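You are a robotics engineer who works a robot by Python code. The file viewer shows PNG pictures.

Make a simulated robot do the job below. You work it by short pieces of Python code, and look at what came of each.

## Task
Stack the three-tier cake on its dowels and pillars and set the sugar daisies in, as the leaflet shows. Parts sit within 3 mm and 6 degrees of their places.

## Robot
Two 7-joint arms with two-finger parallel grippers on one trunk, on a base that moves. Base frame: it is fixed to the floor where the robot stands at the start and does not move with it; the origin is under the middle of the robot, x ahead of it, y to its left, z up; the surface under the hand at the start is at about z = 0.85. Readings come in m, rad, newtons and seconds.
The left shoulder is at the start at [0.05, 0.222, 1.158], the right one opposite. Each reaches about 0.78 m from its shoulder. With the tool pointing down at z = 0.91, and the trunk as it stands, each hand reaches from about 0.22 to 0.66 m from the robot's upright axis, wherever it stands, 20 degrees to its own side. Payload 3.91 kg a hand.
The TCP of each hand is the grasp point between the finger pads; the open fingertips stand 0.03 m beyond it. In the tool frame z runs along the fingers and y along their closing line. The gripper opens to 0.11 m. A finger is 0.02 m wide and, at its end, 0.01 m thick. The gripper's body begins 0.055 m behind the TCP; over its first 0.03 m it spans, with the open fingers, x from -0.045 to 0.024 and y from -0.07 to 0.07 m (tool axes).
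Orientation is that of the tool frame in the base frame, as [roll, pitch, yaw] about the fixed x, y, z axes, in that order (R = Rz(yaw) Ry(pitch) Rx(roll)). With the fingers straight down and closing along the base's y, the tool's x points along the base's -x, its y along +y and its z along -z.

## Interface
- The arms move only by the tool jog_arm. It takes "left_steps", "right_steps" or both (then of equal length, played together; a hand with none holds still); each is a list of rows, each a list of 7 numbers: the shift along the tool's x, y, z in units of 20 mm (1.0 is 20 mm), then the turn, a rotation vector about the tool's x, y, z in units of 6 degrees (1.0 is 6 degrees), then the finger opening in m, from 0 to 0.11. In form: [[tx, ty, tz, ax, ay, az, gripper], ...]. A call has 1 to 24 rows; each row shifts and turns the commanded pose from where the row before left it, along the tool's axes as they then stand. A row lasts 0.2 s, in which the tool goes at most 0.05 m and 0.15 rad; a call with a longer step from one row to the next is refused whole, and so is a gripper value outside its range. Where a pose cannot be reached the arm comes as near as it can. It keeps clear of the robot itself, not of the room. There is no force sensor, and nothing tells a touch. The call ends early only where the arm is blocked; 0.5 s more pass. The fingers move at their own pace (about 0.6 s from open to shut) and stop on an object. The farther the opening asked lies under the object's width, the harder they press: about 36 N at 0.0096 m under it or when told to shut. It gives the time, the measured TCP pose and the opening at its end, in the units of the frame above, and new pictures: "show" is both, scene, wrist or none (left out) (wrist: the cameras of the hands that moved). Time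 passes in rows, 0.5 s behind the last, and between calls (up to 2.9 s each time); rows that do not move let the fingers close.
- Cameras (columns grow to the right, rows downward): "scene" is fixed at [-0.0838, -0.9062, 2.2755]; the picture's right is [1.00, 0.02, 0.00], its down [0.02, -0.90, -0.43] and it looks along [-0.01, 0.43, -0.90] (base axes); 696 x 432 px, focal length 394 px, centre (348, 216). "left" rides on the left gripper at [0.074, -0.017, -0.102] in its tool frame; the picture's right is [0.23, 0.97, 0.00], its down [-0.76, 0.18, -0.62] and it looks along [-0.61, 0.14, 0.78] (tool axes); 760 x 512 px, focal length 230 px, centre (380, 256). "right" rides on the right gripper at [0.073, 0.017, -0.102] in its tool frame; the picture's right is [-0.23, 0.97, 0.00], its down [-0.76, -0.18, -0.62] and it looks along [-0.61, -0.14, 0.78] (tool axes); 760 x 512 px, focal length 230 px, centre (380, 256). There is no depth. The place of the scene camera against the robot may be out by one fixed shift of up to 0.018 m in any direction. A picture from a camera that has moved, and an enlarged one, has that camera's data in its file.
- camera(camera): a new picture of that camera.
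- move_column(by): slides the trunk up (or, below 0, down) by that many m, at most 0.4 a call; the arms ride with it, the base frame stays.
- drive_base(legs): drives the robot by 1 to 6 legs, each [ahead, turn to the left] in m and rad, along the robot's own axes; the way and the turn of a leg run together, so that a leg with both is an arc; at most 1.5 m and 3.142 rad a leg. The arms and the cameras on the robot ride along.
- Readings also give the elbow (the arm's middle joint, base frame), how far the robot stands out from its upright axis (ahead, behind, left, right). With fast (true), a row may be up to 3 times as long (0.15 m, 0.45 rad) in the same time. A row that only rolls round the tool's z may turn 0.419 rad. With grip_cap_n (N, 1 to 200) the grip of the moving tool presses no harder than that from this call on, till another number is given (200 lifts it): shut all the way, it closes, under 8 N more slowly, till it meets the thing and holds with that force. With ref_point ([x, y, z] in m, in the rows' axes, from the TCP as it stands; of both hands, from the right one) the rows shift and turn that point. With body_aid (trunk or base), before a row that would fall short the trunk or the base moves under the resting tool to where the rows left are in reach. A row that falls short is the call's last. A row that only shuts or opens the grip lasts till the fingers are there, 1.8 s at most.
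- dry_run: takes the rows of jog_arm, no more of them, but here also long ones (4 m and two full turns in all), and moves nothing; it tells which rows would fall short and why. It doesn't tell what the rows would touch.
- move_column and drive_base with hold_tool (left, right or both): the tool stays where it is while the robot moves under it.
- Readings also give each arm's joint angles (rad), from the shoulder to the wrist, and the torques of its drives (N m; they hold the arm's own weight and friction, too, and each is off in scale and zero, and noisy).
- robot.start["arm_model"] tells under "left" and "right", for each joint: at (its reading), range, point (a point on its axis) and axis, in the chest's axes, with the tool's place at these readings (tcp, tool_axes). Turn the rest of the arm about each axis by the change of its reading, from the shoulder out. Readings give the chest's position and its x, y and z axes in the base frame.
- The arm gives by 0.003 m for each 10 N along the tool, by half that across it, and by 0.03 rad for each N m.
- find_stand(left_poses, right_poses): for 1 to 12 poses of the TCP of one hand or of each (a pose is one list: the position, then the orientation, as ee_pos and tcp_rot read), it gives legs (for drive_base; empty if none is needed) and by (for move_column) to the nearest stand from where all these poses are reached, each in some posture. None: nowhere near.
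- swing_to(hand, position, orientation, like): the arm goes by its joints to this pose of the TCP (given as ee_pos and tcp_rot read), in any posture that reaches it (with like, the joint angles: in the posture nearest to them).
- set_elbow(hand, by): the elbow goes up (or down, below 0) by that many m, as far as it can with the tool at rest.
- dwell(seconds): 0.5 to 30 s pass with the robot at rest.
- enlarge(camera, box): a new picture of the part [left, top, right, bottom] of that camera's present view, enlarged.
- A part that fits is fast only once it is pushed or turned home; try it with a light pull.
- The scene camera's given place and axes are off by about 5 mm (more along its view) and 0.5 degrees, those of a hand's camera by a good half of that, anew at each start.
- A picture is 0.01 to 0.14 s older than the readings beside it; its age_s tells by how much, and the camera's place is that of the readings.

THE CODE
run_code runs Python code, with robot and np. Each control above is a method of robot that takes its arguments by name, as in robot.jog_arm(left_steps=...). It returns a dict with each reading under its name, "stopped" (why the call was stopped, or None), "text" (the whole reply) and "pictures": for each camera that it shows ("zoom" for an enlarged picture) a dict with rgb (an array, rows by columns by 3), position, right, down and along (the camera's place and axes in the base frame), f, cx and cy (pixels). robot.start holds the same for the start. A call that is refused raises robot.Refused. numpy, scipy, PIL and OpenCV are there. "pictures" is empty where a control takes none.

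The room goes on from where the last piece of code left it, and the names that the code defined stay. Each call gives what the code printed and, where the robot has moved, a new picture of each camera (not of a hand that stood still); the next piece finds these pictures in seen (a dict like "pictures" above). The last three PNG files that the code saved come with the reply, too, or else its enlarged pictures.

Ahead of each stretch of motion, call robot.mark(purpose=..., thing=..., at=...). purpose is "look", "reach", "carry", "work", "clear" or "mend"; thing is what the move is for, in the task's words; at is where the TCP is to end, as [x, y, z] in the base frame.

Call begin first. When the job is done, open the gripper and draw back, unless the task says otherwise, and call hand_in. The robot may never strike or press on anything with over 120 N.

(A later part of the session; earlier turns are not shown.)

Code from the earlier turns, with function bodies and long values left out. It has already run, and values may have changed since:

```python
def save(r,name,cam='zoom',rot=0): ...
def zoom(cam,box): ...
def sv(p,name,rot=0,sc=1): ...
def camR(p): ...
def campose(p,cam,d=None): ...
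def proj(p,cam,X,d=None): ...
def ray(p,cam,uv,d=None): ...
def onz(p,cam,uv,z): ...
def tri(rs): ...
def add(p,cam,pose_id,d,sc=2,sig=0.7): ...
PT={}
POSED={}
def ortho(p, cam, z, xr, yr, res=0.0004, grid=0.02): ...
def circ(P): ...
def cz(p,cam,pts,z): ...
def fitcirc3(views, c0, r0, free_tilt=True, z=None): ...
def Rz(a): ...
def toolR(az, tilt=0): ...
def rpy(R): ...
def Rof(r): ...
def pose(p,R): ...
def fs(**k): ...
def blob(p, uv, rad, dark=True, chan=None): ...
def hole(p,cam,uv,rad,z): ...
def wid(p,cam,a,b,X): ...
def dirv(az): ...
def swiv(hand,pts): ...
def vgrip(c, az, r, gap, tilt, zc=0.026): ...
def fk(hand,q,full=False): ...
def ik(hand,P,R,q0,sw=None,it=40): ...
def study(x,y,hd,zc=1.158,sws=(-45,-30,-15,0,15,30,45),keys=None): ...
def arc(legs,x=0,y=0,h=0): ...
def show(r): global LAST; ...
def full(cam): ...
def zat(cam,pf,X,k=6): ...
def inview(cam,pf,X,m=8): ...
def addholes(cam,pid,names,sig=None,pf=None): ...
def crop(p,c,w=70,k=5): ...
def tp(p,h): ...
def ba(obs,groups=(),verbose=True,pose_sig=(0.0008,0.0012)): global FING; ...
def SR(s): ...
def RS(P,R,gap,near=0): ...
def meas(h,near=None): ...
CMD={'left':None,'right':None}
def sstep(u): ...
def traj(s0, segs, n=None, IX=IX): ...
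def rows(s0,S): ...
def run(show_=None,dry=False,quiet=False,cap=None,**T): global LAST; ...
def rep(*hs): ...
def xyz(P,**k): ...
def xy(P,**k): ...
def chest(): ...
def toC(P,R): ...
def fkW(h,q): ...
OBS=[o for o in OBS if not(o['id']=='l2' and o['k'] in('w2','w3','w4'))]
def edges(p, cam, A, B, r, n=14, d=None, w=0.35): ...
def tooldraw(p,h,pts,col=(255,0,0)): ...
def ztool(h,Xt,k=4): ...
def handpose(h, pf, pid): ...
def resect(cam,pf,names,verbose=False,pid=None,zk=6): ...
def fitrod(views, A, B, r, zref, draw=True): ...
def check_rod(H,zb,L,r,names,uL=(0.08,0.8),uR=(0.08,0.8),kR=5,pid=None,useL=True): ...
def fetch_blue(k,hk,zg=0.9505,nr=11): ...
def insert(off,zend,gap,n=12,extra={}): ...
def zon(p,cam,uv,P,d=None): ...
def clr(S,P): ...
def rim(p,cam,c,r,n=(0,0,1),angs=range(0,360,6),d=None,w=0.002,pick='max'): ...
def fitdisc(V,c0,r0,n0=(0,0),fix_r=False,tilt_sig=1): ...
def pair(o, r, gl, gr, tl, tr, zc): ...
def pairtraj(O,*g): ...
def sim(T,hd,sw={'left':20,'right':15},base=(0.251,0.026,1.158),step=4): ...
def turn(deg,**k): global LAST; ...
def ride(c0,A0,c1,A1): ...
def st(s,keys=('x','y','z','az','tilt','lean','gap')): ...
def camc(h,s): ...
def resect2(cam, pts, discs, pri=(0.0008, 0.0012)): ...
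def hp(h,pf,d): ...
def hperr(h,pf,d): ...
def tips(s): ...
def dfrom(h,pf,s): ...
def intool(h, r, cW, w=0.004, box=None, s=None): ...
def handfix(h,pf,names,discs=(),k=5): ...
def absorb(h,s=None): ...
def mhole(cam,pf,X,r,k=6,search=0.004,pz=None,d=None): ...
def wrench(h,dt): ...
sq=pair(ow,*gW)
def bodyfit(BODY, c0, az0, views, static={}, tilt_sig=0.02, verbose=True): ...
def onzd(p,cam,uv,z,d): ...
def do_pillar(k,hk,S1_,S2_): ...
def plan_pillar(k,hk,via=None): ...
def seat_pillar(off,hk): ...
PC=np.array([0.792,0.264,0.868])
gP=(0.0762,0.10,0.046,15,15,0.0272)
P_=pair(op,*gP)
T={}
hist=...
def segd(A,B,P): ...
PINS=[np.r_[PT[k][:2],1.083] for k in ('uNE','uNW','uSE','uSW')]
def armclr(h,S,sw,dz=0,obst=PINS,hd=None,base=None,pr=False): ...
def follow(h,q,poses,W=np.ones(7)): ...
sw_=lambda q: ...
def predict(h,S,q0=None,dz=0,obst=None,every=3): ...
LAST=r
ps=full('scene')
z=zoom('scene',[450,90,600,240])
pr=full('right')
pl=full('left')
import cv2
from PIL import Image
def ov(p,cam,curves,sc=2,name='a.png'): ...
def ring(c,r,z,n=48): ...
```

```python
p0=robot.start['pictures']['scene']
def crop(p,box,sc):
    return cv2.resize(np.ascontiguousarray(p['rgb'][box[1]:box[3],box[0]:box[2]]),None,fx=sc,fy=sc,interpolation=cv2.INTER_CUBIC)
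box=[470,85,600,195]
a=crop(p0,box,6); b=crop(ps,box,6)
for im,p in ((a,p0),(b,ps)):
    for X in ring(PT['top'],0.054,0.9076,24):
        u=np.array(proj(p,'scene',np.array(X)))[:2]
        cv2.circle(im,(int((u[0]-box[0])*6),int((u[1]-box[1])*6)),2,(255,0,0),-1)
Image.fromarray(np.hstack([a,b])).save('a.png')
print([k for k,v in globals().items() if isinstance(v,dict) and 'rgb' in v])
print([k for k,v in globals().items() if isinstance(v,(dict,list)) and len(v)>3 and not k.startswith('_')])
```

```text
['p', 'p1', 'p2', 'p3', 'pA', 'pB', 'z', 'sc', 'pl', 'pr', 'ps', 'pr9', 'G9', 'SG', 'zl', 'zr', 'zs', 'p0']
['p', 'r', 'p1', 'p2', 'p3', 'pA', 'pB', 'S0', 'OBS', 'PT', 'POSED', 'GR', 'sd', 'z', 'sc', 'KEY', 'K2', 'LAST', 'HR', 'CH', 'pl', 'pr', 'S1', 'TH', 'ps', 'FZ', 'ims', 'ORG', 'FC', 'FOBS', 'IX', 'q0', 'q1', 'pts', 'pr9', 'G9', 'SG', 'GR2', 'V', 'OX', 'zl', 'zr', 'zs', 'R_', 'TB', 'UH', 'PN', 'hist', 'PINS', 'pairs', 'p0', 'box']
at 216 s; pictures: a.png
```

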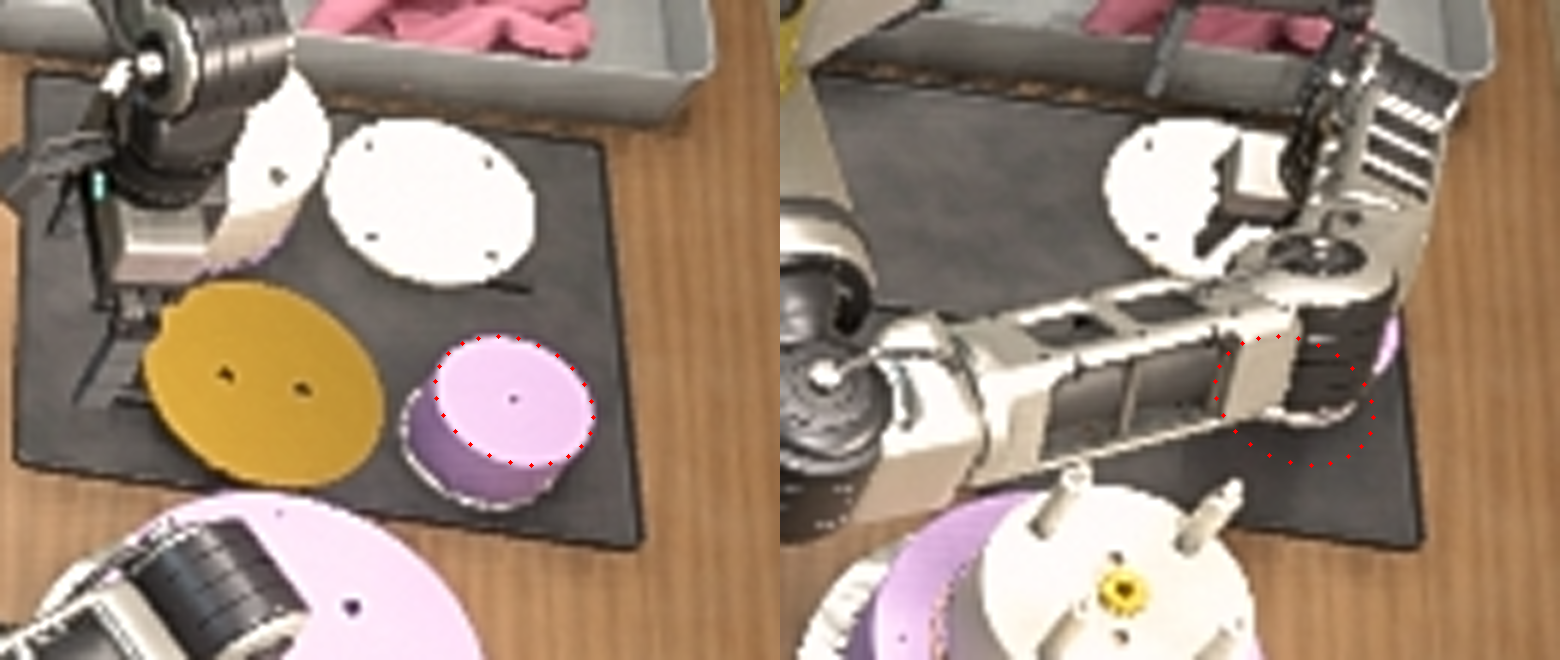

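```python
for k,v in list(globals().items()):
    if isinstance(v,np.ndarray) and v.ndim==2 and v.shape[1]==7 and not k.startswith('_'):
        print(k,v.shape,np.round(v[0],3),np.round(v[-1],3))
# tier position now
for uv in [(475.5,263)]:
    print(onz(pr,'right',uv,0.9076))
E=[(437,202),(445,191),(460,184),(480,182),(500,185),(520,193),(540,208),(552,230),(555,250)]
P=np.array([onz(pr,'right',u,0.9076) for u in E]); print(circ(P))
z=zoom('right',[380,150,580,300]); sv(z,'a.png')
```

```text
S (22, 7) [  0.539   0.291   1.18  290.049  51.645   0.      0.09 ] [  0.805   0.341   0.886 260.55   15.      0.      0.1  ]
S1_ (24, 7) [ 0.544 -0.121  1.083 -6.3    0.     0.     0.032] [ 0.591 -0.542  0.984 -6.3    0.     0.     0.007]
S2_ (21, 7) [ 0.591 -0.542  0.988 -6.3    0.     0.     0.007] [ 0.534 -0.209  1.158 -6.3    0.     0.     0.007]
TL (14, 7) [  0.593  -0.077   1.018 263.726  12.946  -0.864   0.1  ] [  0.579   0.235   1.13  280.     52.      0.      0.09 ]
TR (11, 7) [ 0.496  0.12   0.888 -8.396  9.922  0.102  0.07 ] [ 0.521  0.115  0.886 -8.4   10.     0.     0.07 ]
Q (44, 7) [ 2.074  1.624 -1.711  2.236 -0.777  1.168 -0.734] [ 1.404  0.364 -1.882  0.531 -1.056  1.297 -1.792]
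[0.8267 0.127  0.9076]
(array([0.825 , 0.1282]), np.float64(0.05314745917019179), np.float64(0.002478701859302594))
at 216 s; pictures: a.png
```

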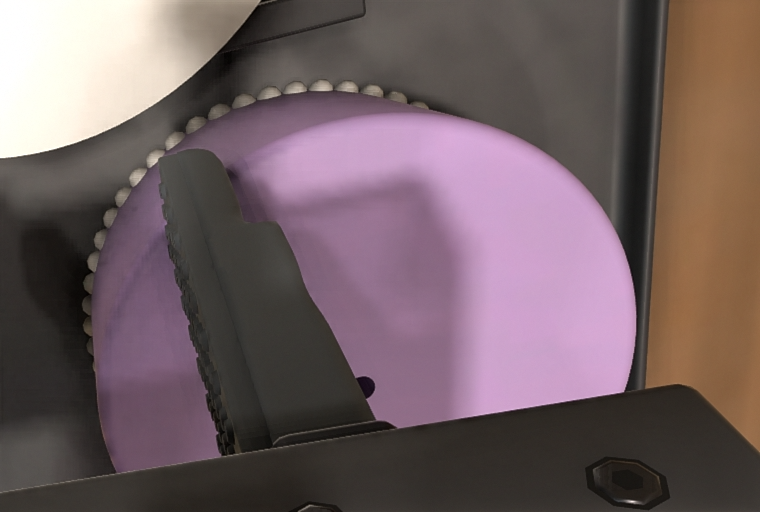

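```python
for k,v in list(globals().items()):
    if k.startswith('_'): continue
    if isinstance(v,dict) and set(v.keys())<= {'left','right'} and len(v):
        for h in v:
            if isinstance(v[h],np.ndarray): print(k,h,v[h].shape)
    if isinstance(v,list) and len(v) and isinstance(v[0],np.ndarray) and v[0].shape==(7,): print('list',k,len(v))
print(type(hist),len(hist), str(hist[-3:])[:800])
ims_=[]
for k in ['zl','zr','zs','p','sc','p1','p2','p3']:
    v=globals()[k]; print(k,v['rgb'].shape,np.round(v['position'],3),v['f'])
```

```text
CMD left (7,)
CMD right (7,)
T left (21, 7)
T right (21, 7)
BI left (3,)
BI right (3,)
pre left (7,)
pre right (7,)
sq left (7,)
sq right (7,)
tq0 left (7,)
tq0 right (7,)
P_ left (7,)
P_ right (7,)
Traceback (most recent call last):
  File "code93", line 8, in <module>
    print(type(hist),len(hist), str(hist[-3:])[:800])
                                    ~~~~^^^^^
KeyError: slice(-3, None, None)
at 216 s; pictures: none, as the robot has not moved
```

```python
for i,s in enumerate(T['right']):
    t=tips(s); d=np.linalg.norm(t[:,:2]-PT['top'][:2],axis=1)
    print(i,np.round(s,3),'tipz',round(t[:,2].min(),4),'d',np.round(d,3))
for k in ['zl','zr','zs','p','sc']:
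    v=globals()[k]; print(k,v['rgb'].shape,np.round(v['position'],3),v['f'])
print(hist.keys())
```

```text
0 [ 0.615 -0.033  1.14  24.308 -0.041  0.11   0.032] tipz 1.11 d [0.188 0.189 0.207 0.209]
1 [ 0.619 -0.028  1.14  25.74   0.342  0.107  0.032] tipz 1.1099 d [0.182 0.183 0.202 0.202]
2 [ 0.626 -0.02   1.14  28.073  0.966  0.103  0.033] tipz 1.1098 d [0.174 0.171 0.193 0.191]
3 [ 0.635 -0.008  1.14  31.227  1.809  0.097  0.034] tipz 1.1097 d [0.162 0.157 0.181 0.176]
4 [ 0.646  0.006  1.14  35.095  2.844  0.089  0.035] tipz 1.1095 d [0.149 0.139 0.167 0.158]
5 [ 0.659  0.022  1.14  39.545  4.034  0.08   0.036] tipz 1.1094 d [0.136 0.119 0.152 0.137]
6 [ 0.673  0.04   1.138 44.426  5.339  0.071  0.037] tipz 1.1069 d [0.123 0.099 0.137 0.116]
7 [ 0.688  0.059  1.131 49.571  6.715  0.061  0.038] tipz 1.0998 d [0.113 0.081 0.123 0.094]
8 [ 0.703  0.078  1.12  54.804  8.115  0.05   0.04 ] tipz 1.0885 d [0.107 0.068 0.112 0.076]
9 [ 0.718  0.097  1.105 59.949  9.491  0.04   0.041] tipz 1.0734 d [0.106 0.066 0.105 0.065]
10 [ 0.732  0.115  1.086 64.83  10.796  0.031  0.042] tipz 1.0552 d [0.109 0.072 0.103 0.063]
11 [ 0.744  0.131  1.066 69.28  11.986  0.022  0.043] tipz 1.0347 d [0.116 0.085 0.105 0.07 ]
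12 [ 0.755  0.145  1.044 73.148 13.02   0.014  0.044] tipz 1.0127 d [0.123 0.099 0.11  0.082]
13 [ 0.765  0.157  1.022 76.302 13.864  0.008  0.045] tipz 0.9903 d [0.13  0.112 0.115 0.093]
14 [ 0.771  0.165  1.    78.635 14.488  0.004  0.046] tipz 0.9684 d [0.136 0.122 0.12  0.103]
15 [ 0.775  0.17   0.979 80.067 14.871  0.001  0.046] tipz 0.9479 d [0.14  0.128 0.123 0.109]
16 [ 0.777  0.172  0.961 80.55  15.     0.     0.046] tipz 0.9298 d [0.141 0.13  0.124 0.111]
17 [ 0.777  0.172  0.946 80.55  15.     0.     0.046] tipz 0.9149 d [0.141 0.13  0.124 0.111]
18 [ 0.777  0.172  0.935 80.55  15.     0.     0.046] tipz 0.9037 d [0.141 0.13  0.124 0.111]
19 [ 0.777  0.172  0.928 80.55  15.     0.     0.046] tipz 0.8968 d [0.141 0.13  0.124 0.111]
20 [ 0.777  0.172  0.926 80.55  15.     0.     0.046] tipz 0.8944 d [0.141 0.13  0.124 0.111]
zl (512, 760, 3) [ 0.603 -0.135  1.087] 296.6
zr (512, 760, 3) [ 0.594 -0.218  1.091] 301.7
zs (432, 696, 3) [-0.084 -0.906  2.276] 2366.9
p (432, 696, 3) [-0.084 -0.906  2.276] 394.5
sc (432, 696, 3) [-0.084 -0.906  2.276] 394.5
dict_keys(['gold pick', 'gold mid', 'gold place', 'wt pick', 'wt mid', 'B1', 'bSE', 'mN', 'D1', 'P1', 'now'])
at 216 s; pictures: none, as the robot has not moved
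```

```python
out=[]
for k in ['p','sc','p1','p2','p3','pA','pB','pr9','G9','SG','zs']:
    v=globals()[k]; print(k,v['rgb'].shape,np.round(v['position'],3),v['f'],round(v['cx']),round(v['cy']))
    im=cv2.resize(np.ascontiguousarray(v['rgb']),(464,300)) if not (abs(v['f']-394.5)<1 and v['position'][2]>2) else cv2.resize(np.ascontiguousarray(v['rgb'][85:195,450:620]),(464,300),interpolation=cv2.INTER_CUBIC)
    cv2.putText(im,k,(5,25),0,0.8,(255,0,0),2); out.append(im)
out.append(np.zeros_like(out[0]))
Image.fromarray(np.vstack([np.hstack(out[i:i+3]) for i in range(0,12,3)])).save('a.png')
import os,glob
print(sorted(glob.glob('*'))[:80])
print(type(POSED),len(POSED), list(POSED)[:60] if isinstance(POSED,dict) else '')
print(type(OBS),len(OBS)); print([ (o[0] if not isinstance(o[0],dict) else '', o[1] if not isinstance(o[1],dict) else '') for o in OBS if any(isinstance(x,str) and x=='top' for x in o)])
```

```text
p (432, 696, 3) [-0.084 -0.906  2.276] 394.5 348 216
sc (432, 696, 3) [-0.084 -0.906  2.276] 394.5 348 216
p1 (432, 696, 3) [-0.084 -0.906  2.276] 2621.8 -1227 40
p2 (432, 696, 3) [-0.084 -0.906  2.276] 2496.0 -1341 -119
p3 (432, 696, 3) [-0.084 -0.906  2.276] 2496.0 -1341 -341
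pA (432, 696, 3) [-0.084 -0.906  2.276] 2366.9 -732 726
pB (432, 696, 3) [-0.084 -0.906  2.276] 2366.9 -672 306
pr9 (512, 760, 3) [ 0.66  -0.166  1.208] 230.3 380 256
G9 (512, 760, 3) [ 0.66  -0.166  1.208] 1035.6 1039 506
SG (432, 696, 3) [-0.084 -0.906  2.276] 2366.9 -612 624
zs (432, 696, 3) [-0.084 -0.906  2.276] 2366.9 -732 426
['a.png', 'b.png', 'c.png', 'l1.png', 'l2.png', 'l3.png', 'leaf.png', 'now.json', 'pics', 'printed.txt', 'z2.png', 'z3.png']
<class 'dict'> 17 ['l0', 'r0', 'l1', 'r1', 'l2', 'r2', 'r3', 'r4', 'r5', 'r6', 'r7', 'r8', 'r9', 'l3', 'r10', 'l4', 'r11']
<class 'list'> 292
[]
at 216 s; pictures: a.png
```

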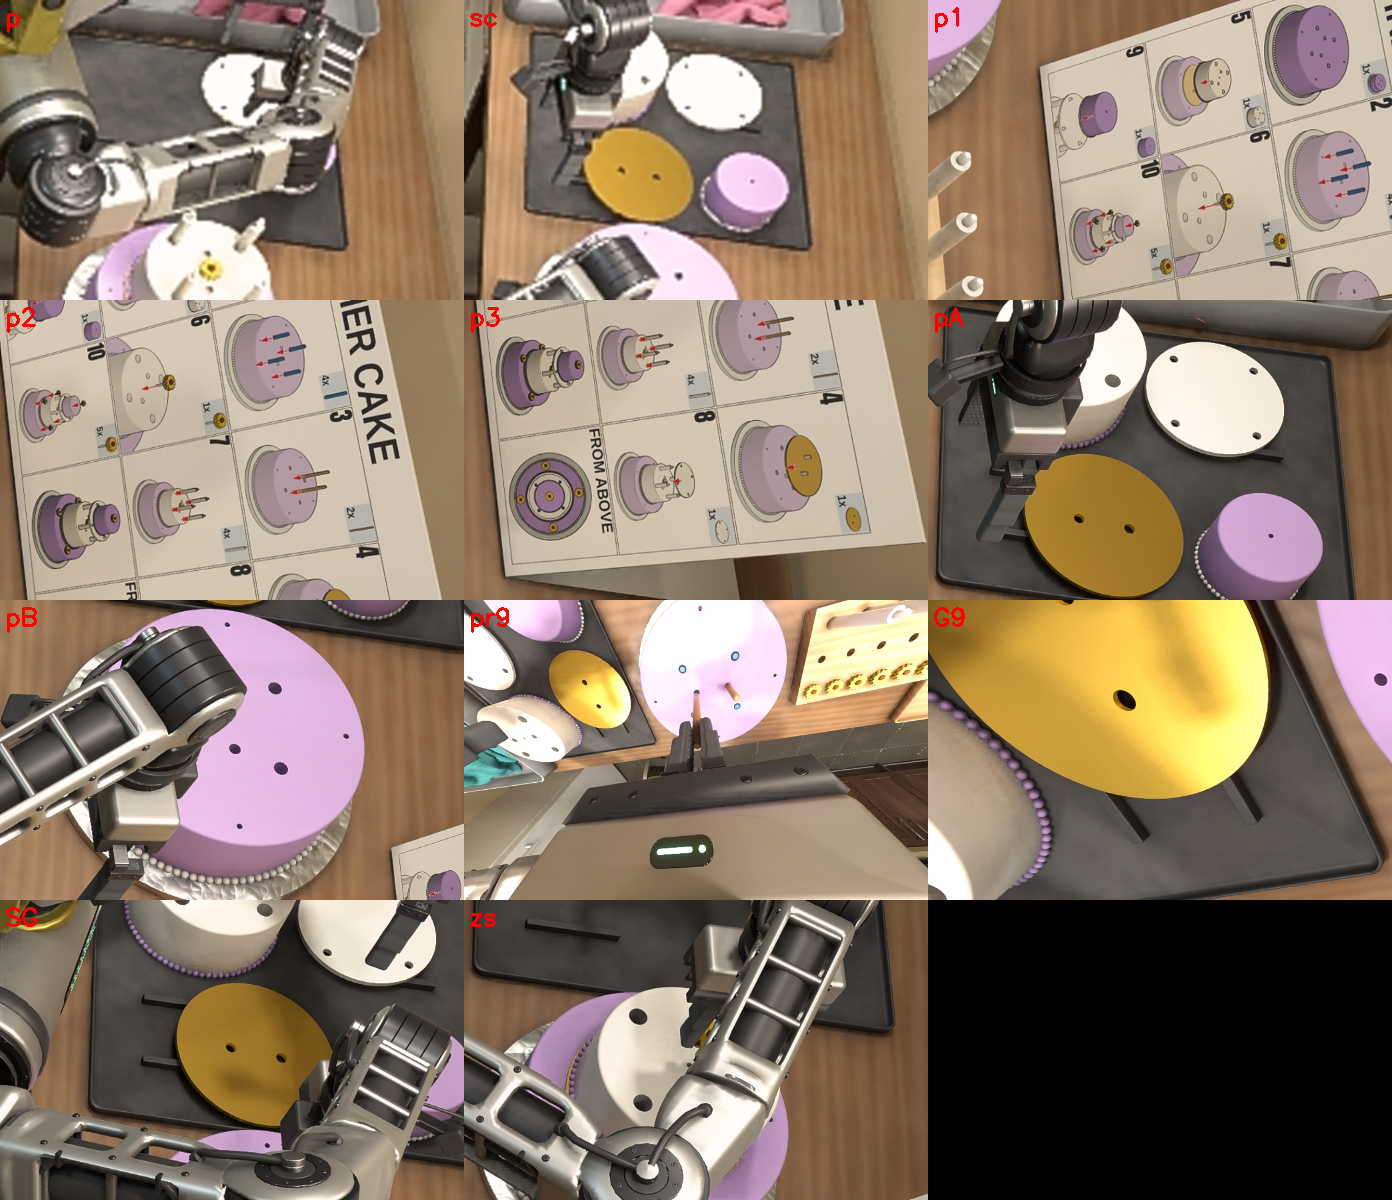

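```python
fs=sorted(glob.glob('pics/*')); print(len(fs)); print(fs[:12], fs[-12:])
```

```text
1586
['pics/000_left.json', 'pics/000_left.png', 'pics/000_right.json', 'pics/000_right.png', 'pics/000_scene.json', 'pics/000_scene.png', 'pics/001_left.json', 'pics/001_left.png', 'pics/001_right.json', 'pics/001_right.png', 'pics/001_scene.json', 'pics/001_scene.png'] ['pics/762_scene.json', 'pics/762_scene.png', 'pics/763_scene.json', 'pics/763_scene.png', 'pics/764_zoom.json', 'pics/764_zoom.png', 'pics/765_right.json', 'pics/765_right.png', 'pics/766_left.json', 'pics/766_left.png', 'pics/767_zoom.json', 'pics/767_zoom.png']
at 216 s; pictures: none, as the robot has not moved
```

```python
fs=sorted(glob.glob('pics/*_scene.png')); print(len(fs))
out=[];prev=None
for f in fs:
    im=np.array(Image.open(f).convert('RGB'))[85:195,470:600]
    if prev is not None and np.abs(im.astype(int)-prev).mean()<5: continue
    prev=im.astype(int)
    t=cv2.resize(im,None,fx=2,fy=2,interpolation=cv2.INTER_CUBIC); cv2.putText(t,f[5:8],(3,20),0,0.7,(255,0,0),2); out.append(t)
print(len(out))
while len(out)%6: out.append(np.zeros_like(out[0]))
Image.fromarray(np.vstack([np.hstack(out[i:i+6]) for i in range(0,len(out),6)])).save('a.png')
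```

```text
73
43
at 216 s; pictures: a.png
```

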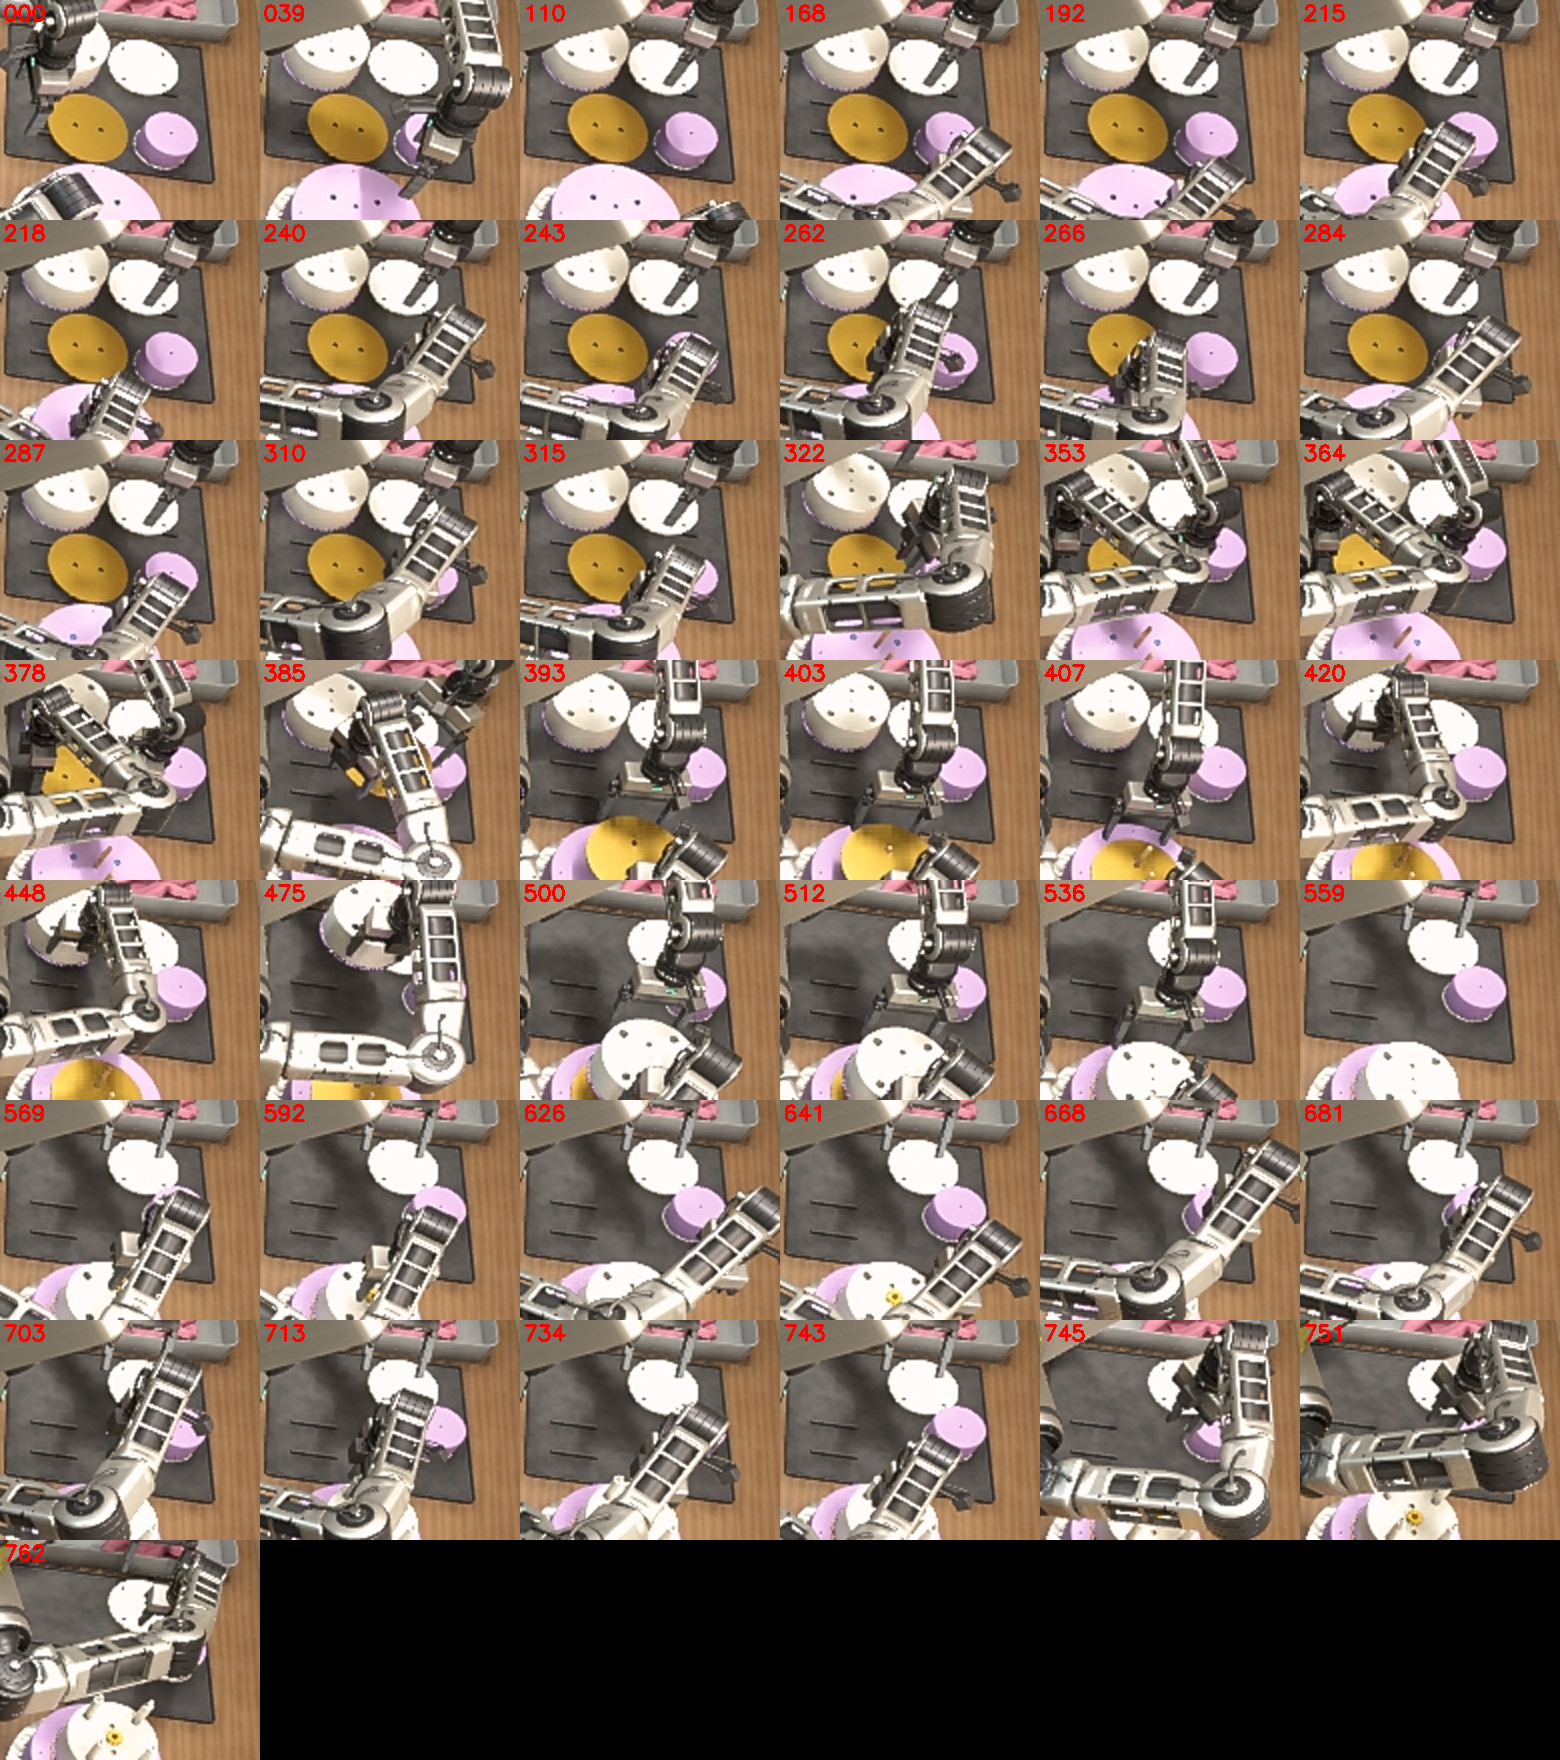

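```python
PT['top']=np.array([0.8262,0.1273,0.9076])
print(pair([PC[0],PC[1],0.8622,80.55,0.004,0.004,0,0],*gP))
TA=-8.4
def tf(X):
    d=np.array(X)[...,:2]-PC[:2]; a=np.radians(TA)
    return np.stack([d[...,0]*np.cos(a)+d[...,1]*np.sin(a),-d[...,0]*np.sin(a)+d[...,1]*np.cos(a)],-1)
print('tier in tray frame',tf(PT['top']))
def fingerpts(s):
    R=SR(s) if SR(s).shape==(3,3) else None
    out=[]
    for sg in (1,-1):
        for zt in np.arange(0.03,-0.056,-0.005):
            th=0.010 if zt>0.012 else 0.02; w=0.01 if zt>0.012 else 0.013
            for x in np.linspace(-w,w,5):
                for y in (s[6]/2,s[6]/2+th/2,s[6]/2+th):
                    out.append(s[:3]+R@np.array([x,sg*y,zt]))
    return np.array(out)
try:
    print(SR(CMD['right']))
except Exception as e: print('SR',e)
z=zat('left',pl,np.array([0.86,0.33,0.856]),3); sv(z,'a.png')
```

```text
{'left': array([  0.8048,   0.3407,   0.8859, 260.55  ,  15.    ,   0.    ,   0.1   ]), 'right': array([ 0.7767,  0.1722,  0.8859, 80.55  , 15.    ,  0.    ,  0.046 ])}
tier in tray frame [ 0.0538 -0.1302]
[[ 0.1586  0.9864  0.0425]
 [ 0.9528 -0.1642  0.2553]
 [ 0.2588 -0.     -0.9659]]
at 216 s; pictures: a.png
```

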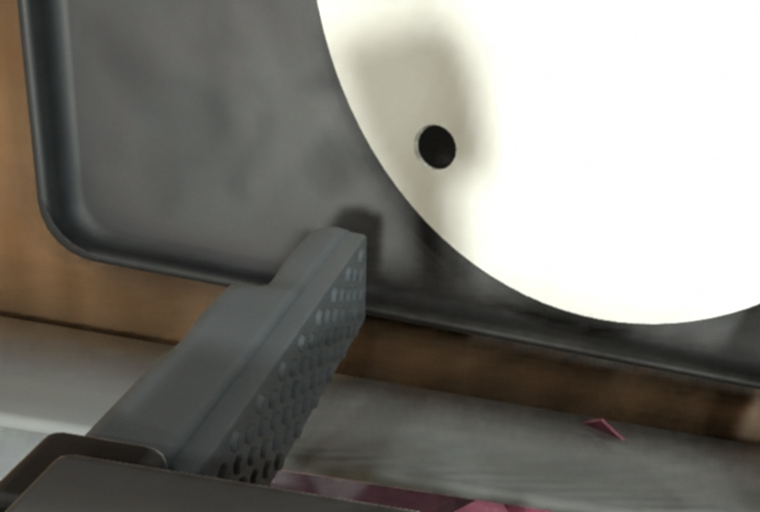

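```python
def bodypts(s):
    R=SR(s); return np.array([s[:3]+R@np.array([x,y,z]) for x in np.linspace(-0.045,0.024,6) for y in np.linspace(-0.07,0.07,11) for z in (-0.055,-0.085)])
def cylclr(P,c,r,ztop,zbot=0.85):
    d=np.linalg.norm(P[:,:2]-c[:2],axis=1)-r; dz=P[:,2]-ztop
    return np.where((d>0)&(dz>0),np.hypot(d,dz),np.maximum(d,dz)).min()
def mk(aL,aR,gl,gr,tl,tr,so,z=0.8622,c=PC,r=0.0762,zc=0.0272):
    L=pair([c[0],c[1],z,aL,so,so,0,0],r,gl,gr,tl,tr,zc)['left']
    R=pair([c[0],c[1],z,aR,so,so,0,0],r,gl,gr,tl,tr,zc)['right']
    return L,R
for aR,gr in [(60,0.046),(57,0.046),(54,0.046),(52,0.056),(50,0.06),(48,0.07),(58,0.036)]:
    L,R=mk(81,aR,0.11,gr,16,15,0.004)
    F=fingerpts(R)
    print(aR,gr,np.round(R,4),'tier clr',round(cylclr(F,PT['top'],0.054,0.9076),4),'beads',round(cylclr(F,PT['top'],0.0575,0.859),4),'body',round(cylclr(bodypts(R),PT['top'],0.054,0.9076),4),'cam',np.round(np.linalg.norm(camc('left',L)-camc('right',R)),4))
F=fingerpts(L); low=F[F[:,2]<0.861]; print('L',np.round(L,4),'vmax low',tf(low)[:,1].max(),'zmin',F[:,2].min())
B=bodypts(L); print('body z min',B[:,2].min(),'v',tf(B[B[:,2]<0.935])[:,1].min(),tf(B[B[:,2]<0.935])[:,1].max())
print('now cam dist',np.linalg.norm(camc('left',CMD['left'])-camc('right',CMD['right'])))
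print('earlier sq cam dist',np.linalg.norm(camc('left',sq['left'])-camc('right',sq['right'])),sq)
```

```text
60 0.046 [ 0.7455  0.1834  0.8859 60.     15.      0.      0.046 ] tier clr 0.001 beads 0.0077 body 0.02 cam 0.0763
57 0.046 [ 0.7413  0.186   0.8859 57.     15.      0.      0.046 ] tier clr 0.0061 beads 0.0126 body 0.0222 cam 0.077
54 0.046 [ 0.7373  0.1887  0.8859 54.     15.     -0.      0.046 ] tier clr 0.011 beads 0.0164 body 0.0242 cam 0.0777
52 0.056 [ 0.7358  0.1921  0.8859 52.     15.     -0.      0.056 ] tier clr 0.0091 beads 0.0156 body 0.0254 cam 0.0763
50 0.06 [ 0.7339  0.1947  0.8859 50.     15.      0.      0.06  ] tier clr 0.0101 beads 0.0165 body 0.0274 cam 0.0759
48 0.07 [ 0.7331  0.1986  0.8859 48.     15.      0.      0.07  ] tier clr 0.0079 beads 0.0144 body 0.0281 cam 0.0739
58 0.036 [ 0.7419  0.1839  0.8859 58.     15.     -0.      0.036 ] tier clr 0.0094 beads 0.0153 body 0.0217 cam 0.0782
L [  0.8035   0.3364   0.8856 261.      16.       0.       0.11  ] vmax low 0.0767405870027806 zmin 0.8540508476061961
body z min 0.9261107843073583 v 0.10448962206394587 0.13248503994626987
now cam dist 0.07229712135347863
earlier sq cam dist 0.05697720796990072 {'left': array([  0.6248,   0.3658,   0.9217, 261.6211,  13.    ,   0.    ,   0.1   ]), 'right': array([ 0.6009,  0.2031,  0.9217, 81.6211, 13.    , -0.    ,  0.08  ])}
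at 216 s; pictures: none, as the robot has not moved
```

```python
Lp,Rp=mk(81,54,0.11,0.05,15,15,0.004)
P_={'left':Lp,'right':Rp}
print(P_)
HV=0.018
n=14
TRr=traj(CMD['right'],[(0,4,{'z':0.953}),(3,7,{'x':Rp[0],'y':Rp[1],'az':Rp[3],'gap':Rp[6]}),(7,7,{'z':Rp[2]+HV})],n)
TLl=traj(CMD['left'],[(2,7,{'x':Lp[0],'y':Lp[1]-0.0015,'az':Lp[3],'gap':Lp[6]}),(7,7,{'z':Lp[2]+HV})],n)
for s in TRr: print(np.round(s,4), round(cylclr(fingerpts(s),PT['top'],0.054,0.9076),4))
print(predict('right',np.vstack([TRr,[Rp]]),obst=PINS,every=2))
run(left=TLl,right=TRr,dry=True)
```

```text
{'left': array([  0.8034,   0.336 ,   0.8859, 261.    ,  15.    ,   0.    ,   0.11  ]), 'right': array([ 0.7377,  0.1893,  0.8859, 54.    , 15.    , -0.    ,  0.05  ])}
[ 0.7767  0.1722  0.9299 80.55   15.      0.      0.046 ] -0.0093
[ 0.7767  0.1722  0.9395 80.55   15.      0.      0.046 ] 0.0003
[ 0.7767  0.1722  0.949  80.55   15.      0.      0.046 ] 0.0099
[ 0.7748  0.1731  0.953  79.2354 15.      0.      0.0462] 0.0138
[ 0.7694  0.1754  0.953  75.5518 15.      0.      0.0468] 0.0138
[ 0.7616  0.1788  0.953  70.229  15.      0.      0.0476] 0.0138
[ 0.7529  0.1826  0.953  64.321  15.      0.      0.0484] 0.0144
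[ 0.745   0.186   0.9506 58.9982 15.      0.      0.0492] 0.0162
[ 0.7396  0.1884  0.9438 55.3146 15.      0.      0.0498] 0.0177
[ 0.7377  0.1893  0.9339 54.     15.      0.      0.05  ] 0.0167
[ 0.7377  0.1893  0.923  54.     15.      0.      0.05  ] 0.0101
[ 0.7377  0.1893  0.9132 54.     15.      0.      0.05  ] 0.009
[ 0.7377  0.1893  0.9064 54.     15.      0.      0.05  ] 0.009
[ 0.7377  0.1893  0.9039 54.     15.      0.      0.05  ] 0.009
right min clr 0.122  swivel 23->33  min margin 0.23 elbow z end 1.205 [ 1.59 -0.17 -2.2   1.03 -1.3   0.81  0.35]
[[ 1.5703 -0.0961 -1.9979  0.8619 -1.1714  1.0107 -0.4134]
 [ 1.5802 -0.0929 -1.9947  0.8693 -1.1689  1.0166 -0.4098]
 [ 1.5901 -0.0899 -1.9915  0.8764 -1.1662  1.0227 -0.4064]
 [ 1.5998 -0.087  -1.9882  0.8829 -1.1635  1.0289 -0.4033]
 [ 1.6069 -0.0851 -1.9903  0.8942 -1.1646  1.0265 -0.3828]
 [ 1.614  -0.0833 -1.9924  0.9052 -1.1656  1.0242 -0.3624]
 [ 1.6228 -0.0821 -2.0022  0.9281 -1.1719  1.0108 -0.3085]
 [ 1.6317 -0.0818 -2.0122  0.9498 -1.1781  0.9981 -0.2549]
 [ 1.6446 -0.0826 -2.0266  0.9794 -1.1871  0.9806 -0.1776]
 [ 1.6575 -0.085  -2.0411  1.0068 -1.196   0.9644 -0.1006]
 [ 1.672  -0.0894 -2.0571  1.035  -1.2055  0.9479 -0.0155]
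 [ 1.6864 -0.0954 -2.073   1.0609 -1.2148  0.933   0.0691]
 [ 1.697  -0.1029 -2.0884  1.0811 -1.2238  0.9191  0.1448]
 [ 1.7075 -0.1116 -2.1035  1.0996 -1.2324  0.9065  0.2202]
 [ 1.7095 -0.1198 -2.1165  1.1087 -1.2403  0.8949  0.272 ]
 [ 1.7114 -0.1286 -2.1296  1.117  -1.2481  0.8839  0.3238]
 [ 1.7045 -0.1343 -2.1382  1.1153 -1.2541  0.875   0.3421]
 [ 1.6973 -0.1401 -2.1469  1.1132 -1.26    0.8663  0.3605]
 [ 1.6858 -0.1437 -2.1527  1.1058 -1.2646  0.8589  0.36  ]
 [ 1.6742 -0.1474 -2.1585  1.098  -1.269   0.8516  0.3594]
 [ 1.6635 -0.1508 -2.1637  1.0906 -1.2729  0.8452  0.3585]
 [ 1.6527 -0.1543 -2.1687  1.0828 -1.2768  0.8389  0.3574]
 [ 1.6451 -0.1567 -2.1722  1.0772 -1.2793  0.8346  0.3565]
 [ 1.6374 -0.1592 -2.1756  1.0714 -1.2819  0.8304  0.3555]
 [ 1.6347 -0.16   -2.1768  1.0693 -1.2828  0.8289  0.3552]
 [ 1.6319 -0.1609 -2.178   1.0671 -1.2836  0.8274  0.3548]
 [ 1.6111 -0.1676 -2.1868  1.0504 -1.29    0.8167  0.3513]
 [ 1.5897 -0.1745 -2.1952  1.0323 -1.2959  0.8064  0.3468]]
dry 14 every row is in reach
at 216 s; pictures: scene
```

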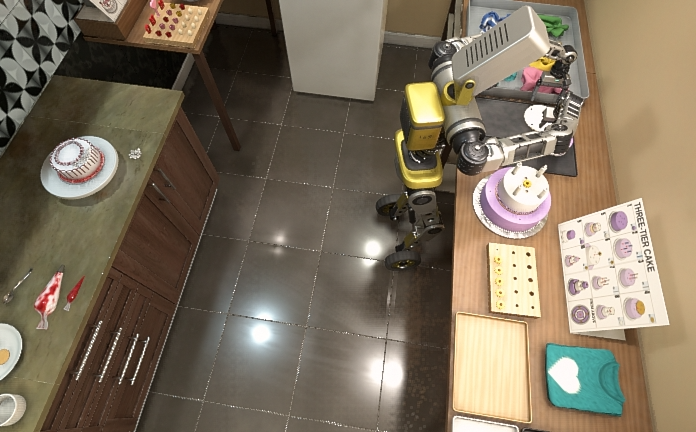

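```python
robot.mark(purpose='mend',thing='white plate (finger off the top tier, to a grip beside it)',at=[float(v) for v in TRr[-1][:3]])
run(left=TLl,right=TRr)
print(LAST['right_joint torques'],LAST['left_joint torques'])
pr=full('right'); pl=full('left')
for h,pf in (('left',pl),('right',pr)):
    try:
        print(h,handfix(h,pf,['w1','w2','w3','w4']))
    except Exception as e: print(h,e)
sv(pr,'a.png',0,1)
```

```text
t219.8 left cmd [  0.8034   0.3345   0.9039 261.      15.       0.       0.11  ] err mm [-1.2  1.8 -0.8] deg [0.28 0.07 0.32] gap 0.1095 q [ 1.46  0.42 -1.88  0.67 -1.07  1.29 -1.7 ] chestz 1.2066
t219.8 right cmd [ 0.7377  0.1893  0.9039 54.     15.      0.      0.05  ] err mm [-2.1 -0.4  0.5] deg [ 0.09  0.13 -0.09] gap 0.0491 q [ 1.65 -0.15 -2.17  1.1  -1.3   0.83  0.38] chestz 1.2066
[13.28, 2.15, 7.09, -2.87, -0.02, -0.16, 0.05] [16.42, 1.06, 2.67, -2.4, 0.41, 0.05, 0.02]
left d [-0.1556 -0.0185 -1.2279  0.1472 -0.1946 -0.0694] med 0.41364094512159355 6
  holes 3
left true-cmd [0.26 2.08 0.78 0.29 0.08 0.18]
left (array([ 0.0011,  0.0017, -0.0016, -0.0013,  0.0012, -0.0045]), array([  0.8037,   0.3366,   0.9047, 261.2901,  15.0812,   0.183 ,   0.11  ]))
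right d [-0.093  -1.594   1.346  -0.0336  0.0646  0.4392] med 0.07400040209769745 6
  holes 3
right true-cmd [-1.27  0.54  0.65  0.08  0.12 -0.12]
right (array([-0.0012, -0.001 ,  0.0038, -0.0011,  0.0013,  0.0011]), array([ 0.7364,  0.1898,  0.9046, 54.0794, 15.1246, -0.1165,  0.05  ]))
at 220 s; pictures: scene, right, left, a.png
```

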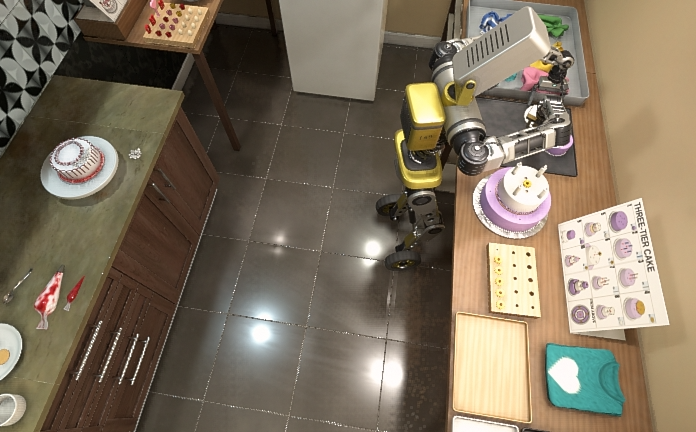

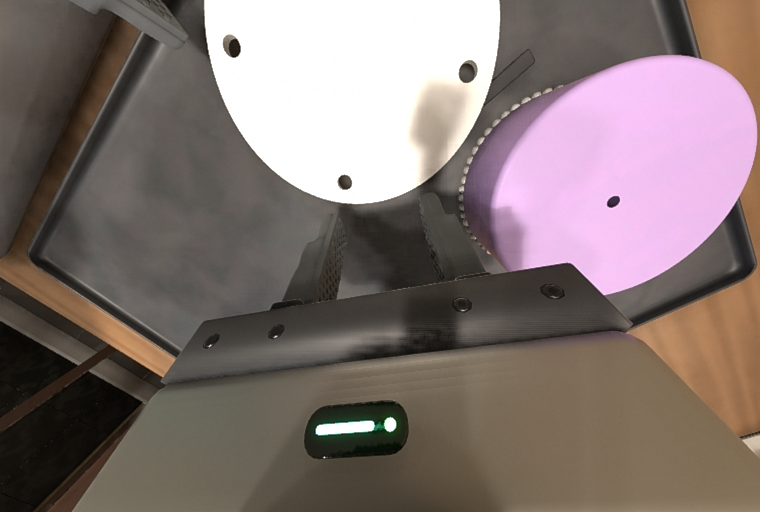

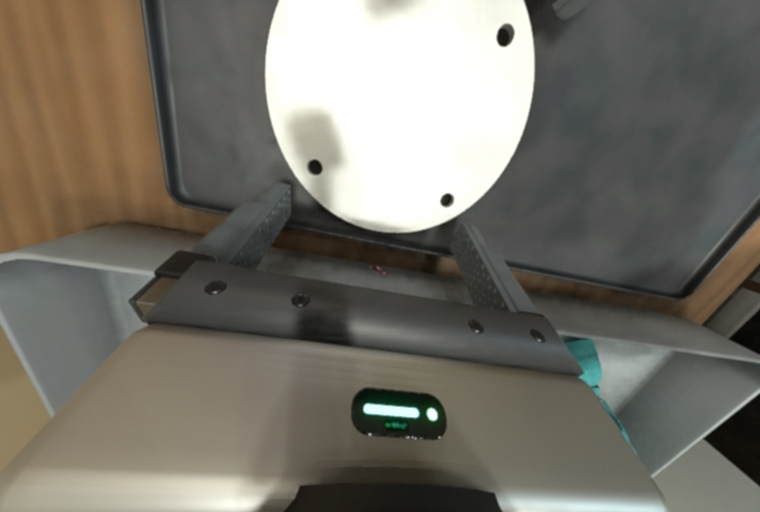

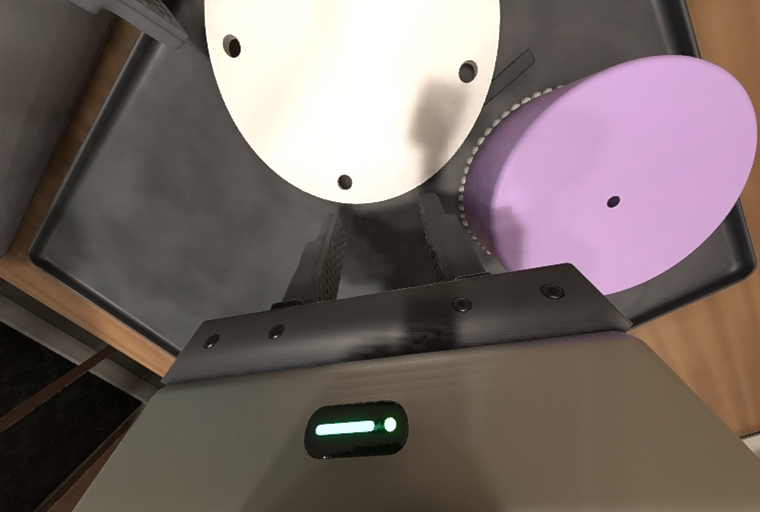

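```python
dR,_=handfix('right',pr,['w1','w2','w3','w4'])
print('tier hole',onzd(pr,'right',(614,201.5),0.9076,dR))
PRT=pr; DRT=dR
BI={'left':np.array([0.26,2.08,0.78])/1000,'right':np.array([-1.27,0.54,0.65])/1000}
Ls,Rs=mk(81,54,0.11,0.05,15,15,-0.0033)
pre={'left':Lp.copy(),'right':Rp.copy()}; sq={'left':Ls.copy(),'right':Rs.copy()}
T={}
for h in pre:
    pre[h][:3]-=BI[h]; sq[h][:3]-=BI[h]
    T[h]=traj(CMD[h],[(0,2,xy(pre[h]) if False else {'x':pre[h][0],'y':pre[h][1]}),(0,4,{'z':pre[h][2]}),(4,4,{'x':sq[h][0],'y':sq[h][1]})],9)
robot.mark(purpose='reach',thing='white plate',at=[float(v) for v in sq['right'][:3]])
run(**T)
robot.mark(purpose='carry',thing='white plate',at=[float(v) for v in sq['right'][:3]+[0,0,0.022]])
run(**{h:traj(CMD[h],[(0,4,{'z':sq[h][2]+0.022})],4) for h in sq})
pr=full('right'); pl=full('left')
zl=ztool('left',[0.0,0,0.027],2); zr=ztool('right',[0.0,0,0.027],3)
sv(zl,'a.png'); sv(zr,'b.png')
```

```text
right d [-0.094  -1.5951  1.3463 -0.0305  0.0406  0.4582] med 0.05774834791176481 6
  holes 3
right true-cmd [-1.27  0.54  0.65  0.08  0.12 -0.12]
tier hole [0.8258 0.126  0.9076]
t221.8 left cmd [  0.802    0.3267   0.8852 261.      15.       0.       0.11  ] err mm [0.7 1.2 1.3] deg [ 0.51 -0.16  0.32] gap 0.1098 q [ 1.42  0.4  -1.88  0.65 -1.08  1.26 -1.7 ] chestz 1.2066
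t221.8 right cmd [ 0.7433  0.1946  0.8853 54.     15.      0.      0.05  ] err mm [-1.4 -2.4  1. ] deg [-0.14 -0.27 -0.09] gap 0.0496 q [ 1.59 -0.18 -2.18  1.01 -1.3   0.83  0.34] chestz 1.2066
t223.1 left cmd [  0.802    0.3267   0.9072 261.      15.       0.       0.11  ] err mm [ 0.1  3.9 -1.2] deg [ 0.57 -0.39  0.38] gap 0.1095 q [ 1.48  0.43 -1.93  0.71 -1.05  1.26 -1.67] chestz 1.211
t223.1 right cmd [ 0.7433  0.1946  0.9073 54.     15.      0.      0.05  ] err mm [-0.1 -2.1 -2.3] deg [-0.14 -0.39 -0.21] gap 0.0496 q [ 1.62 -0.17 -2.16  1.04 -1.29  0.85  0.35] chestz 1.211
at 223 s; pictures: scene, right, left, a.png, b.png
```

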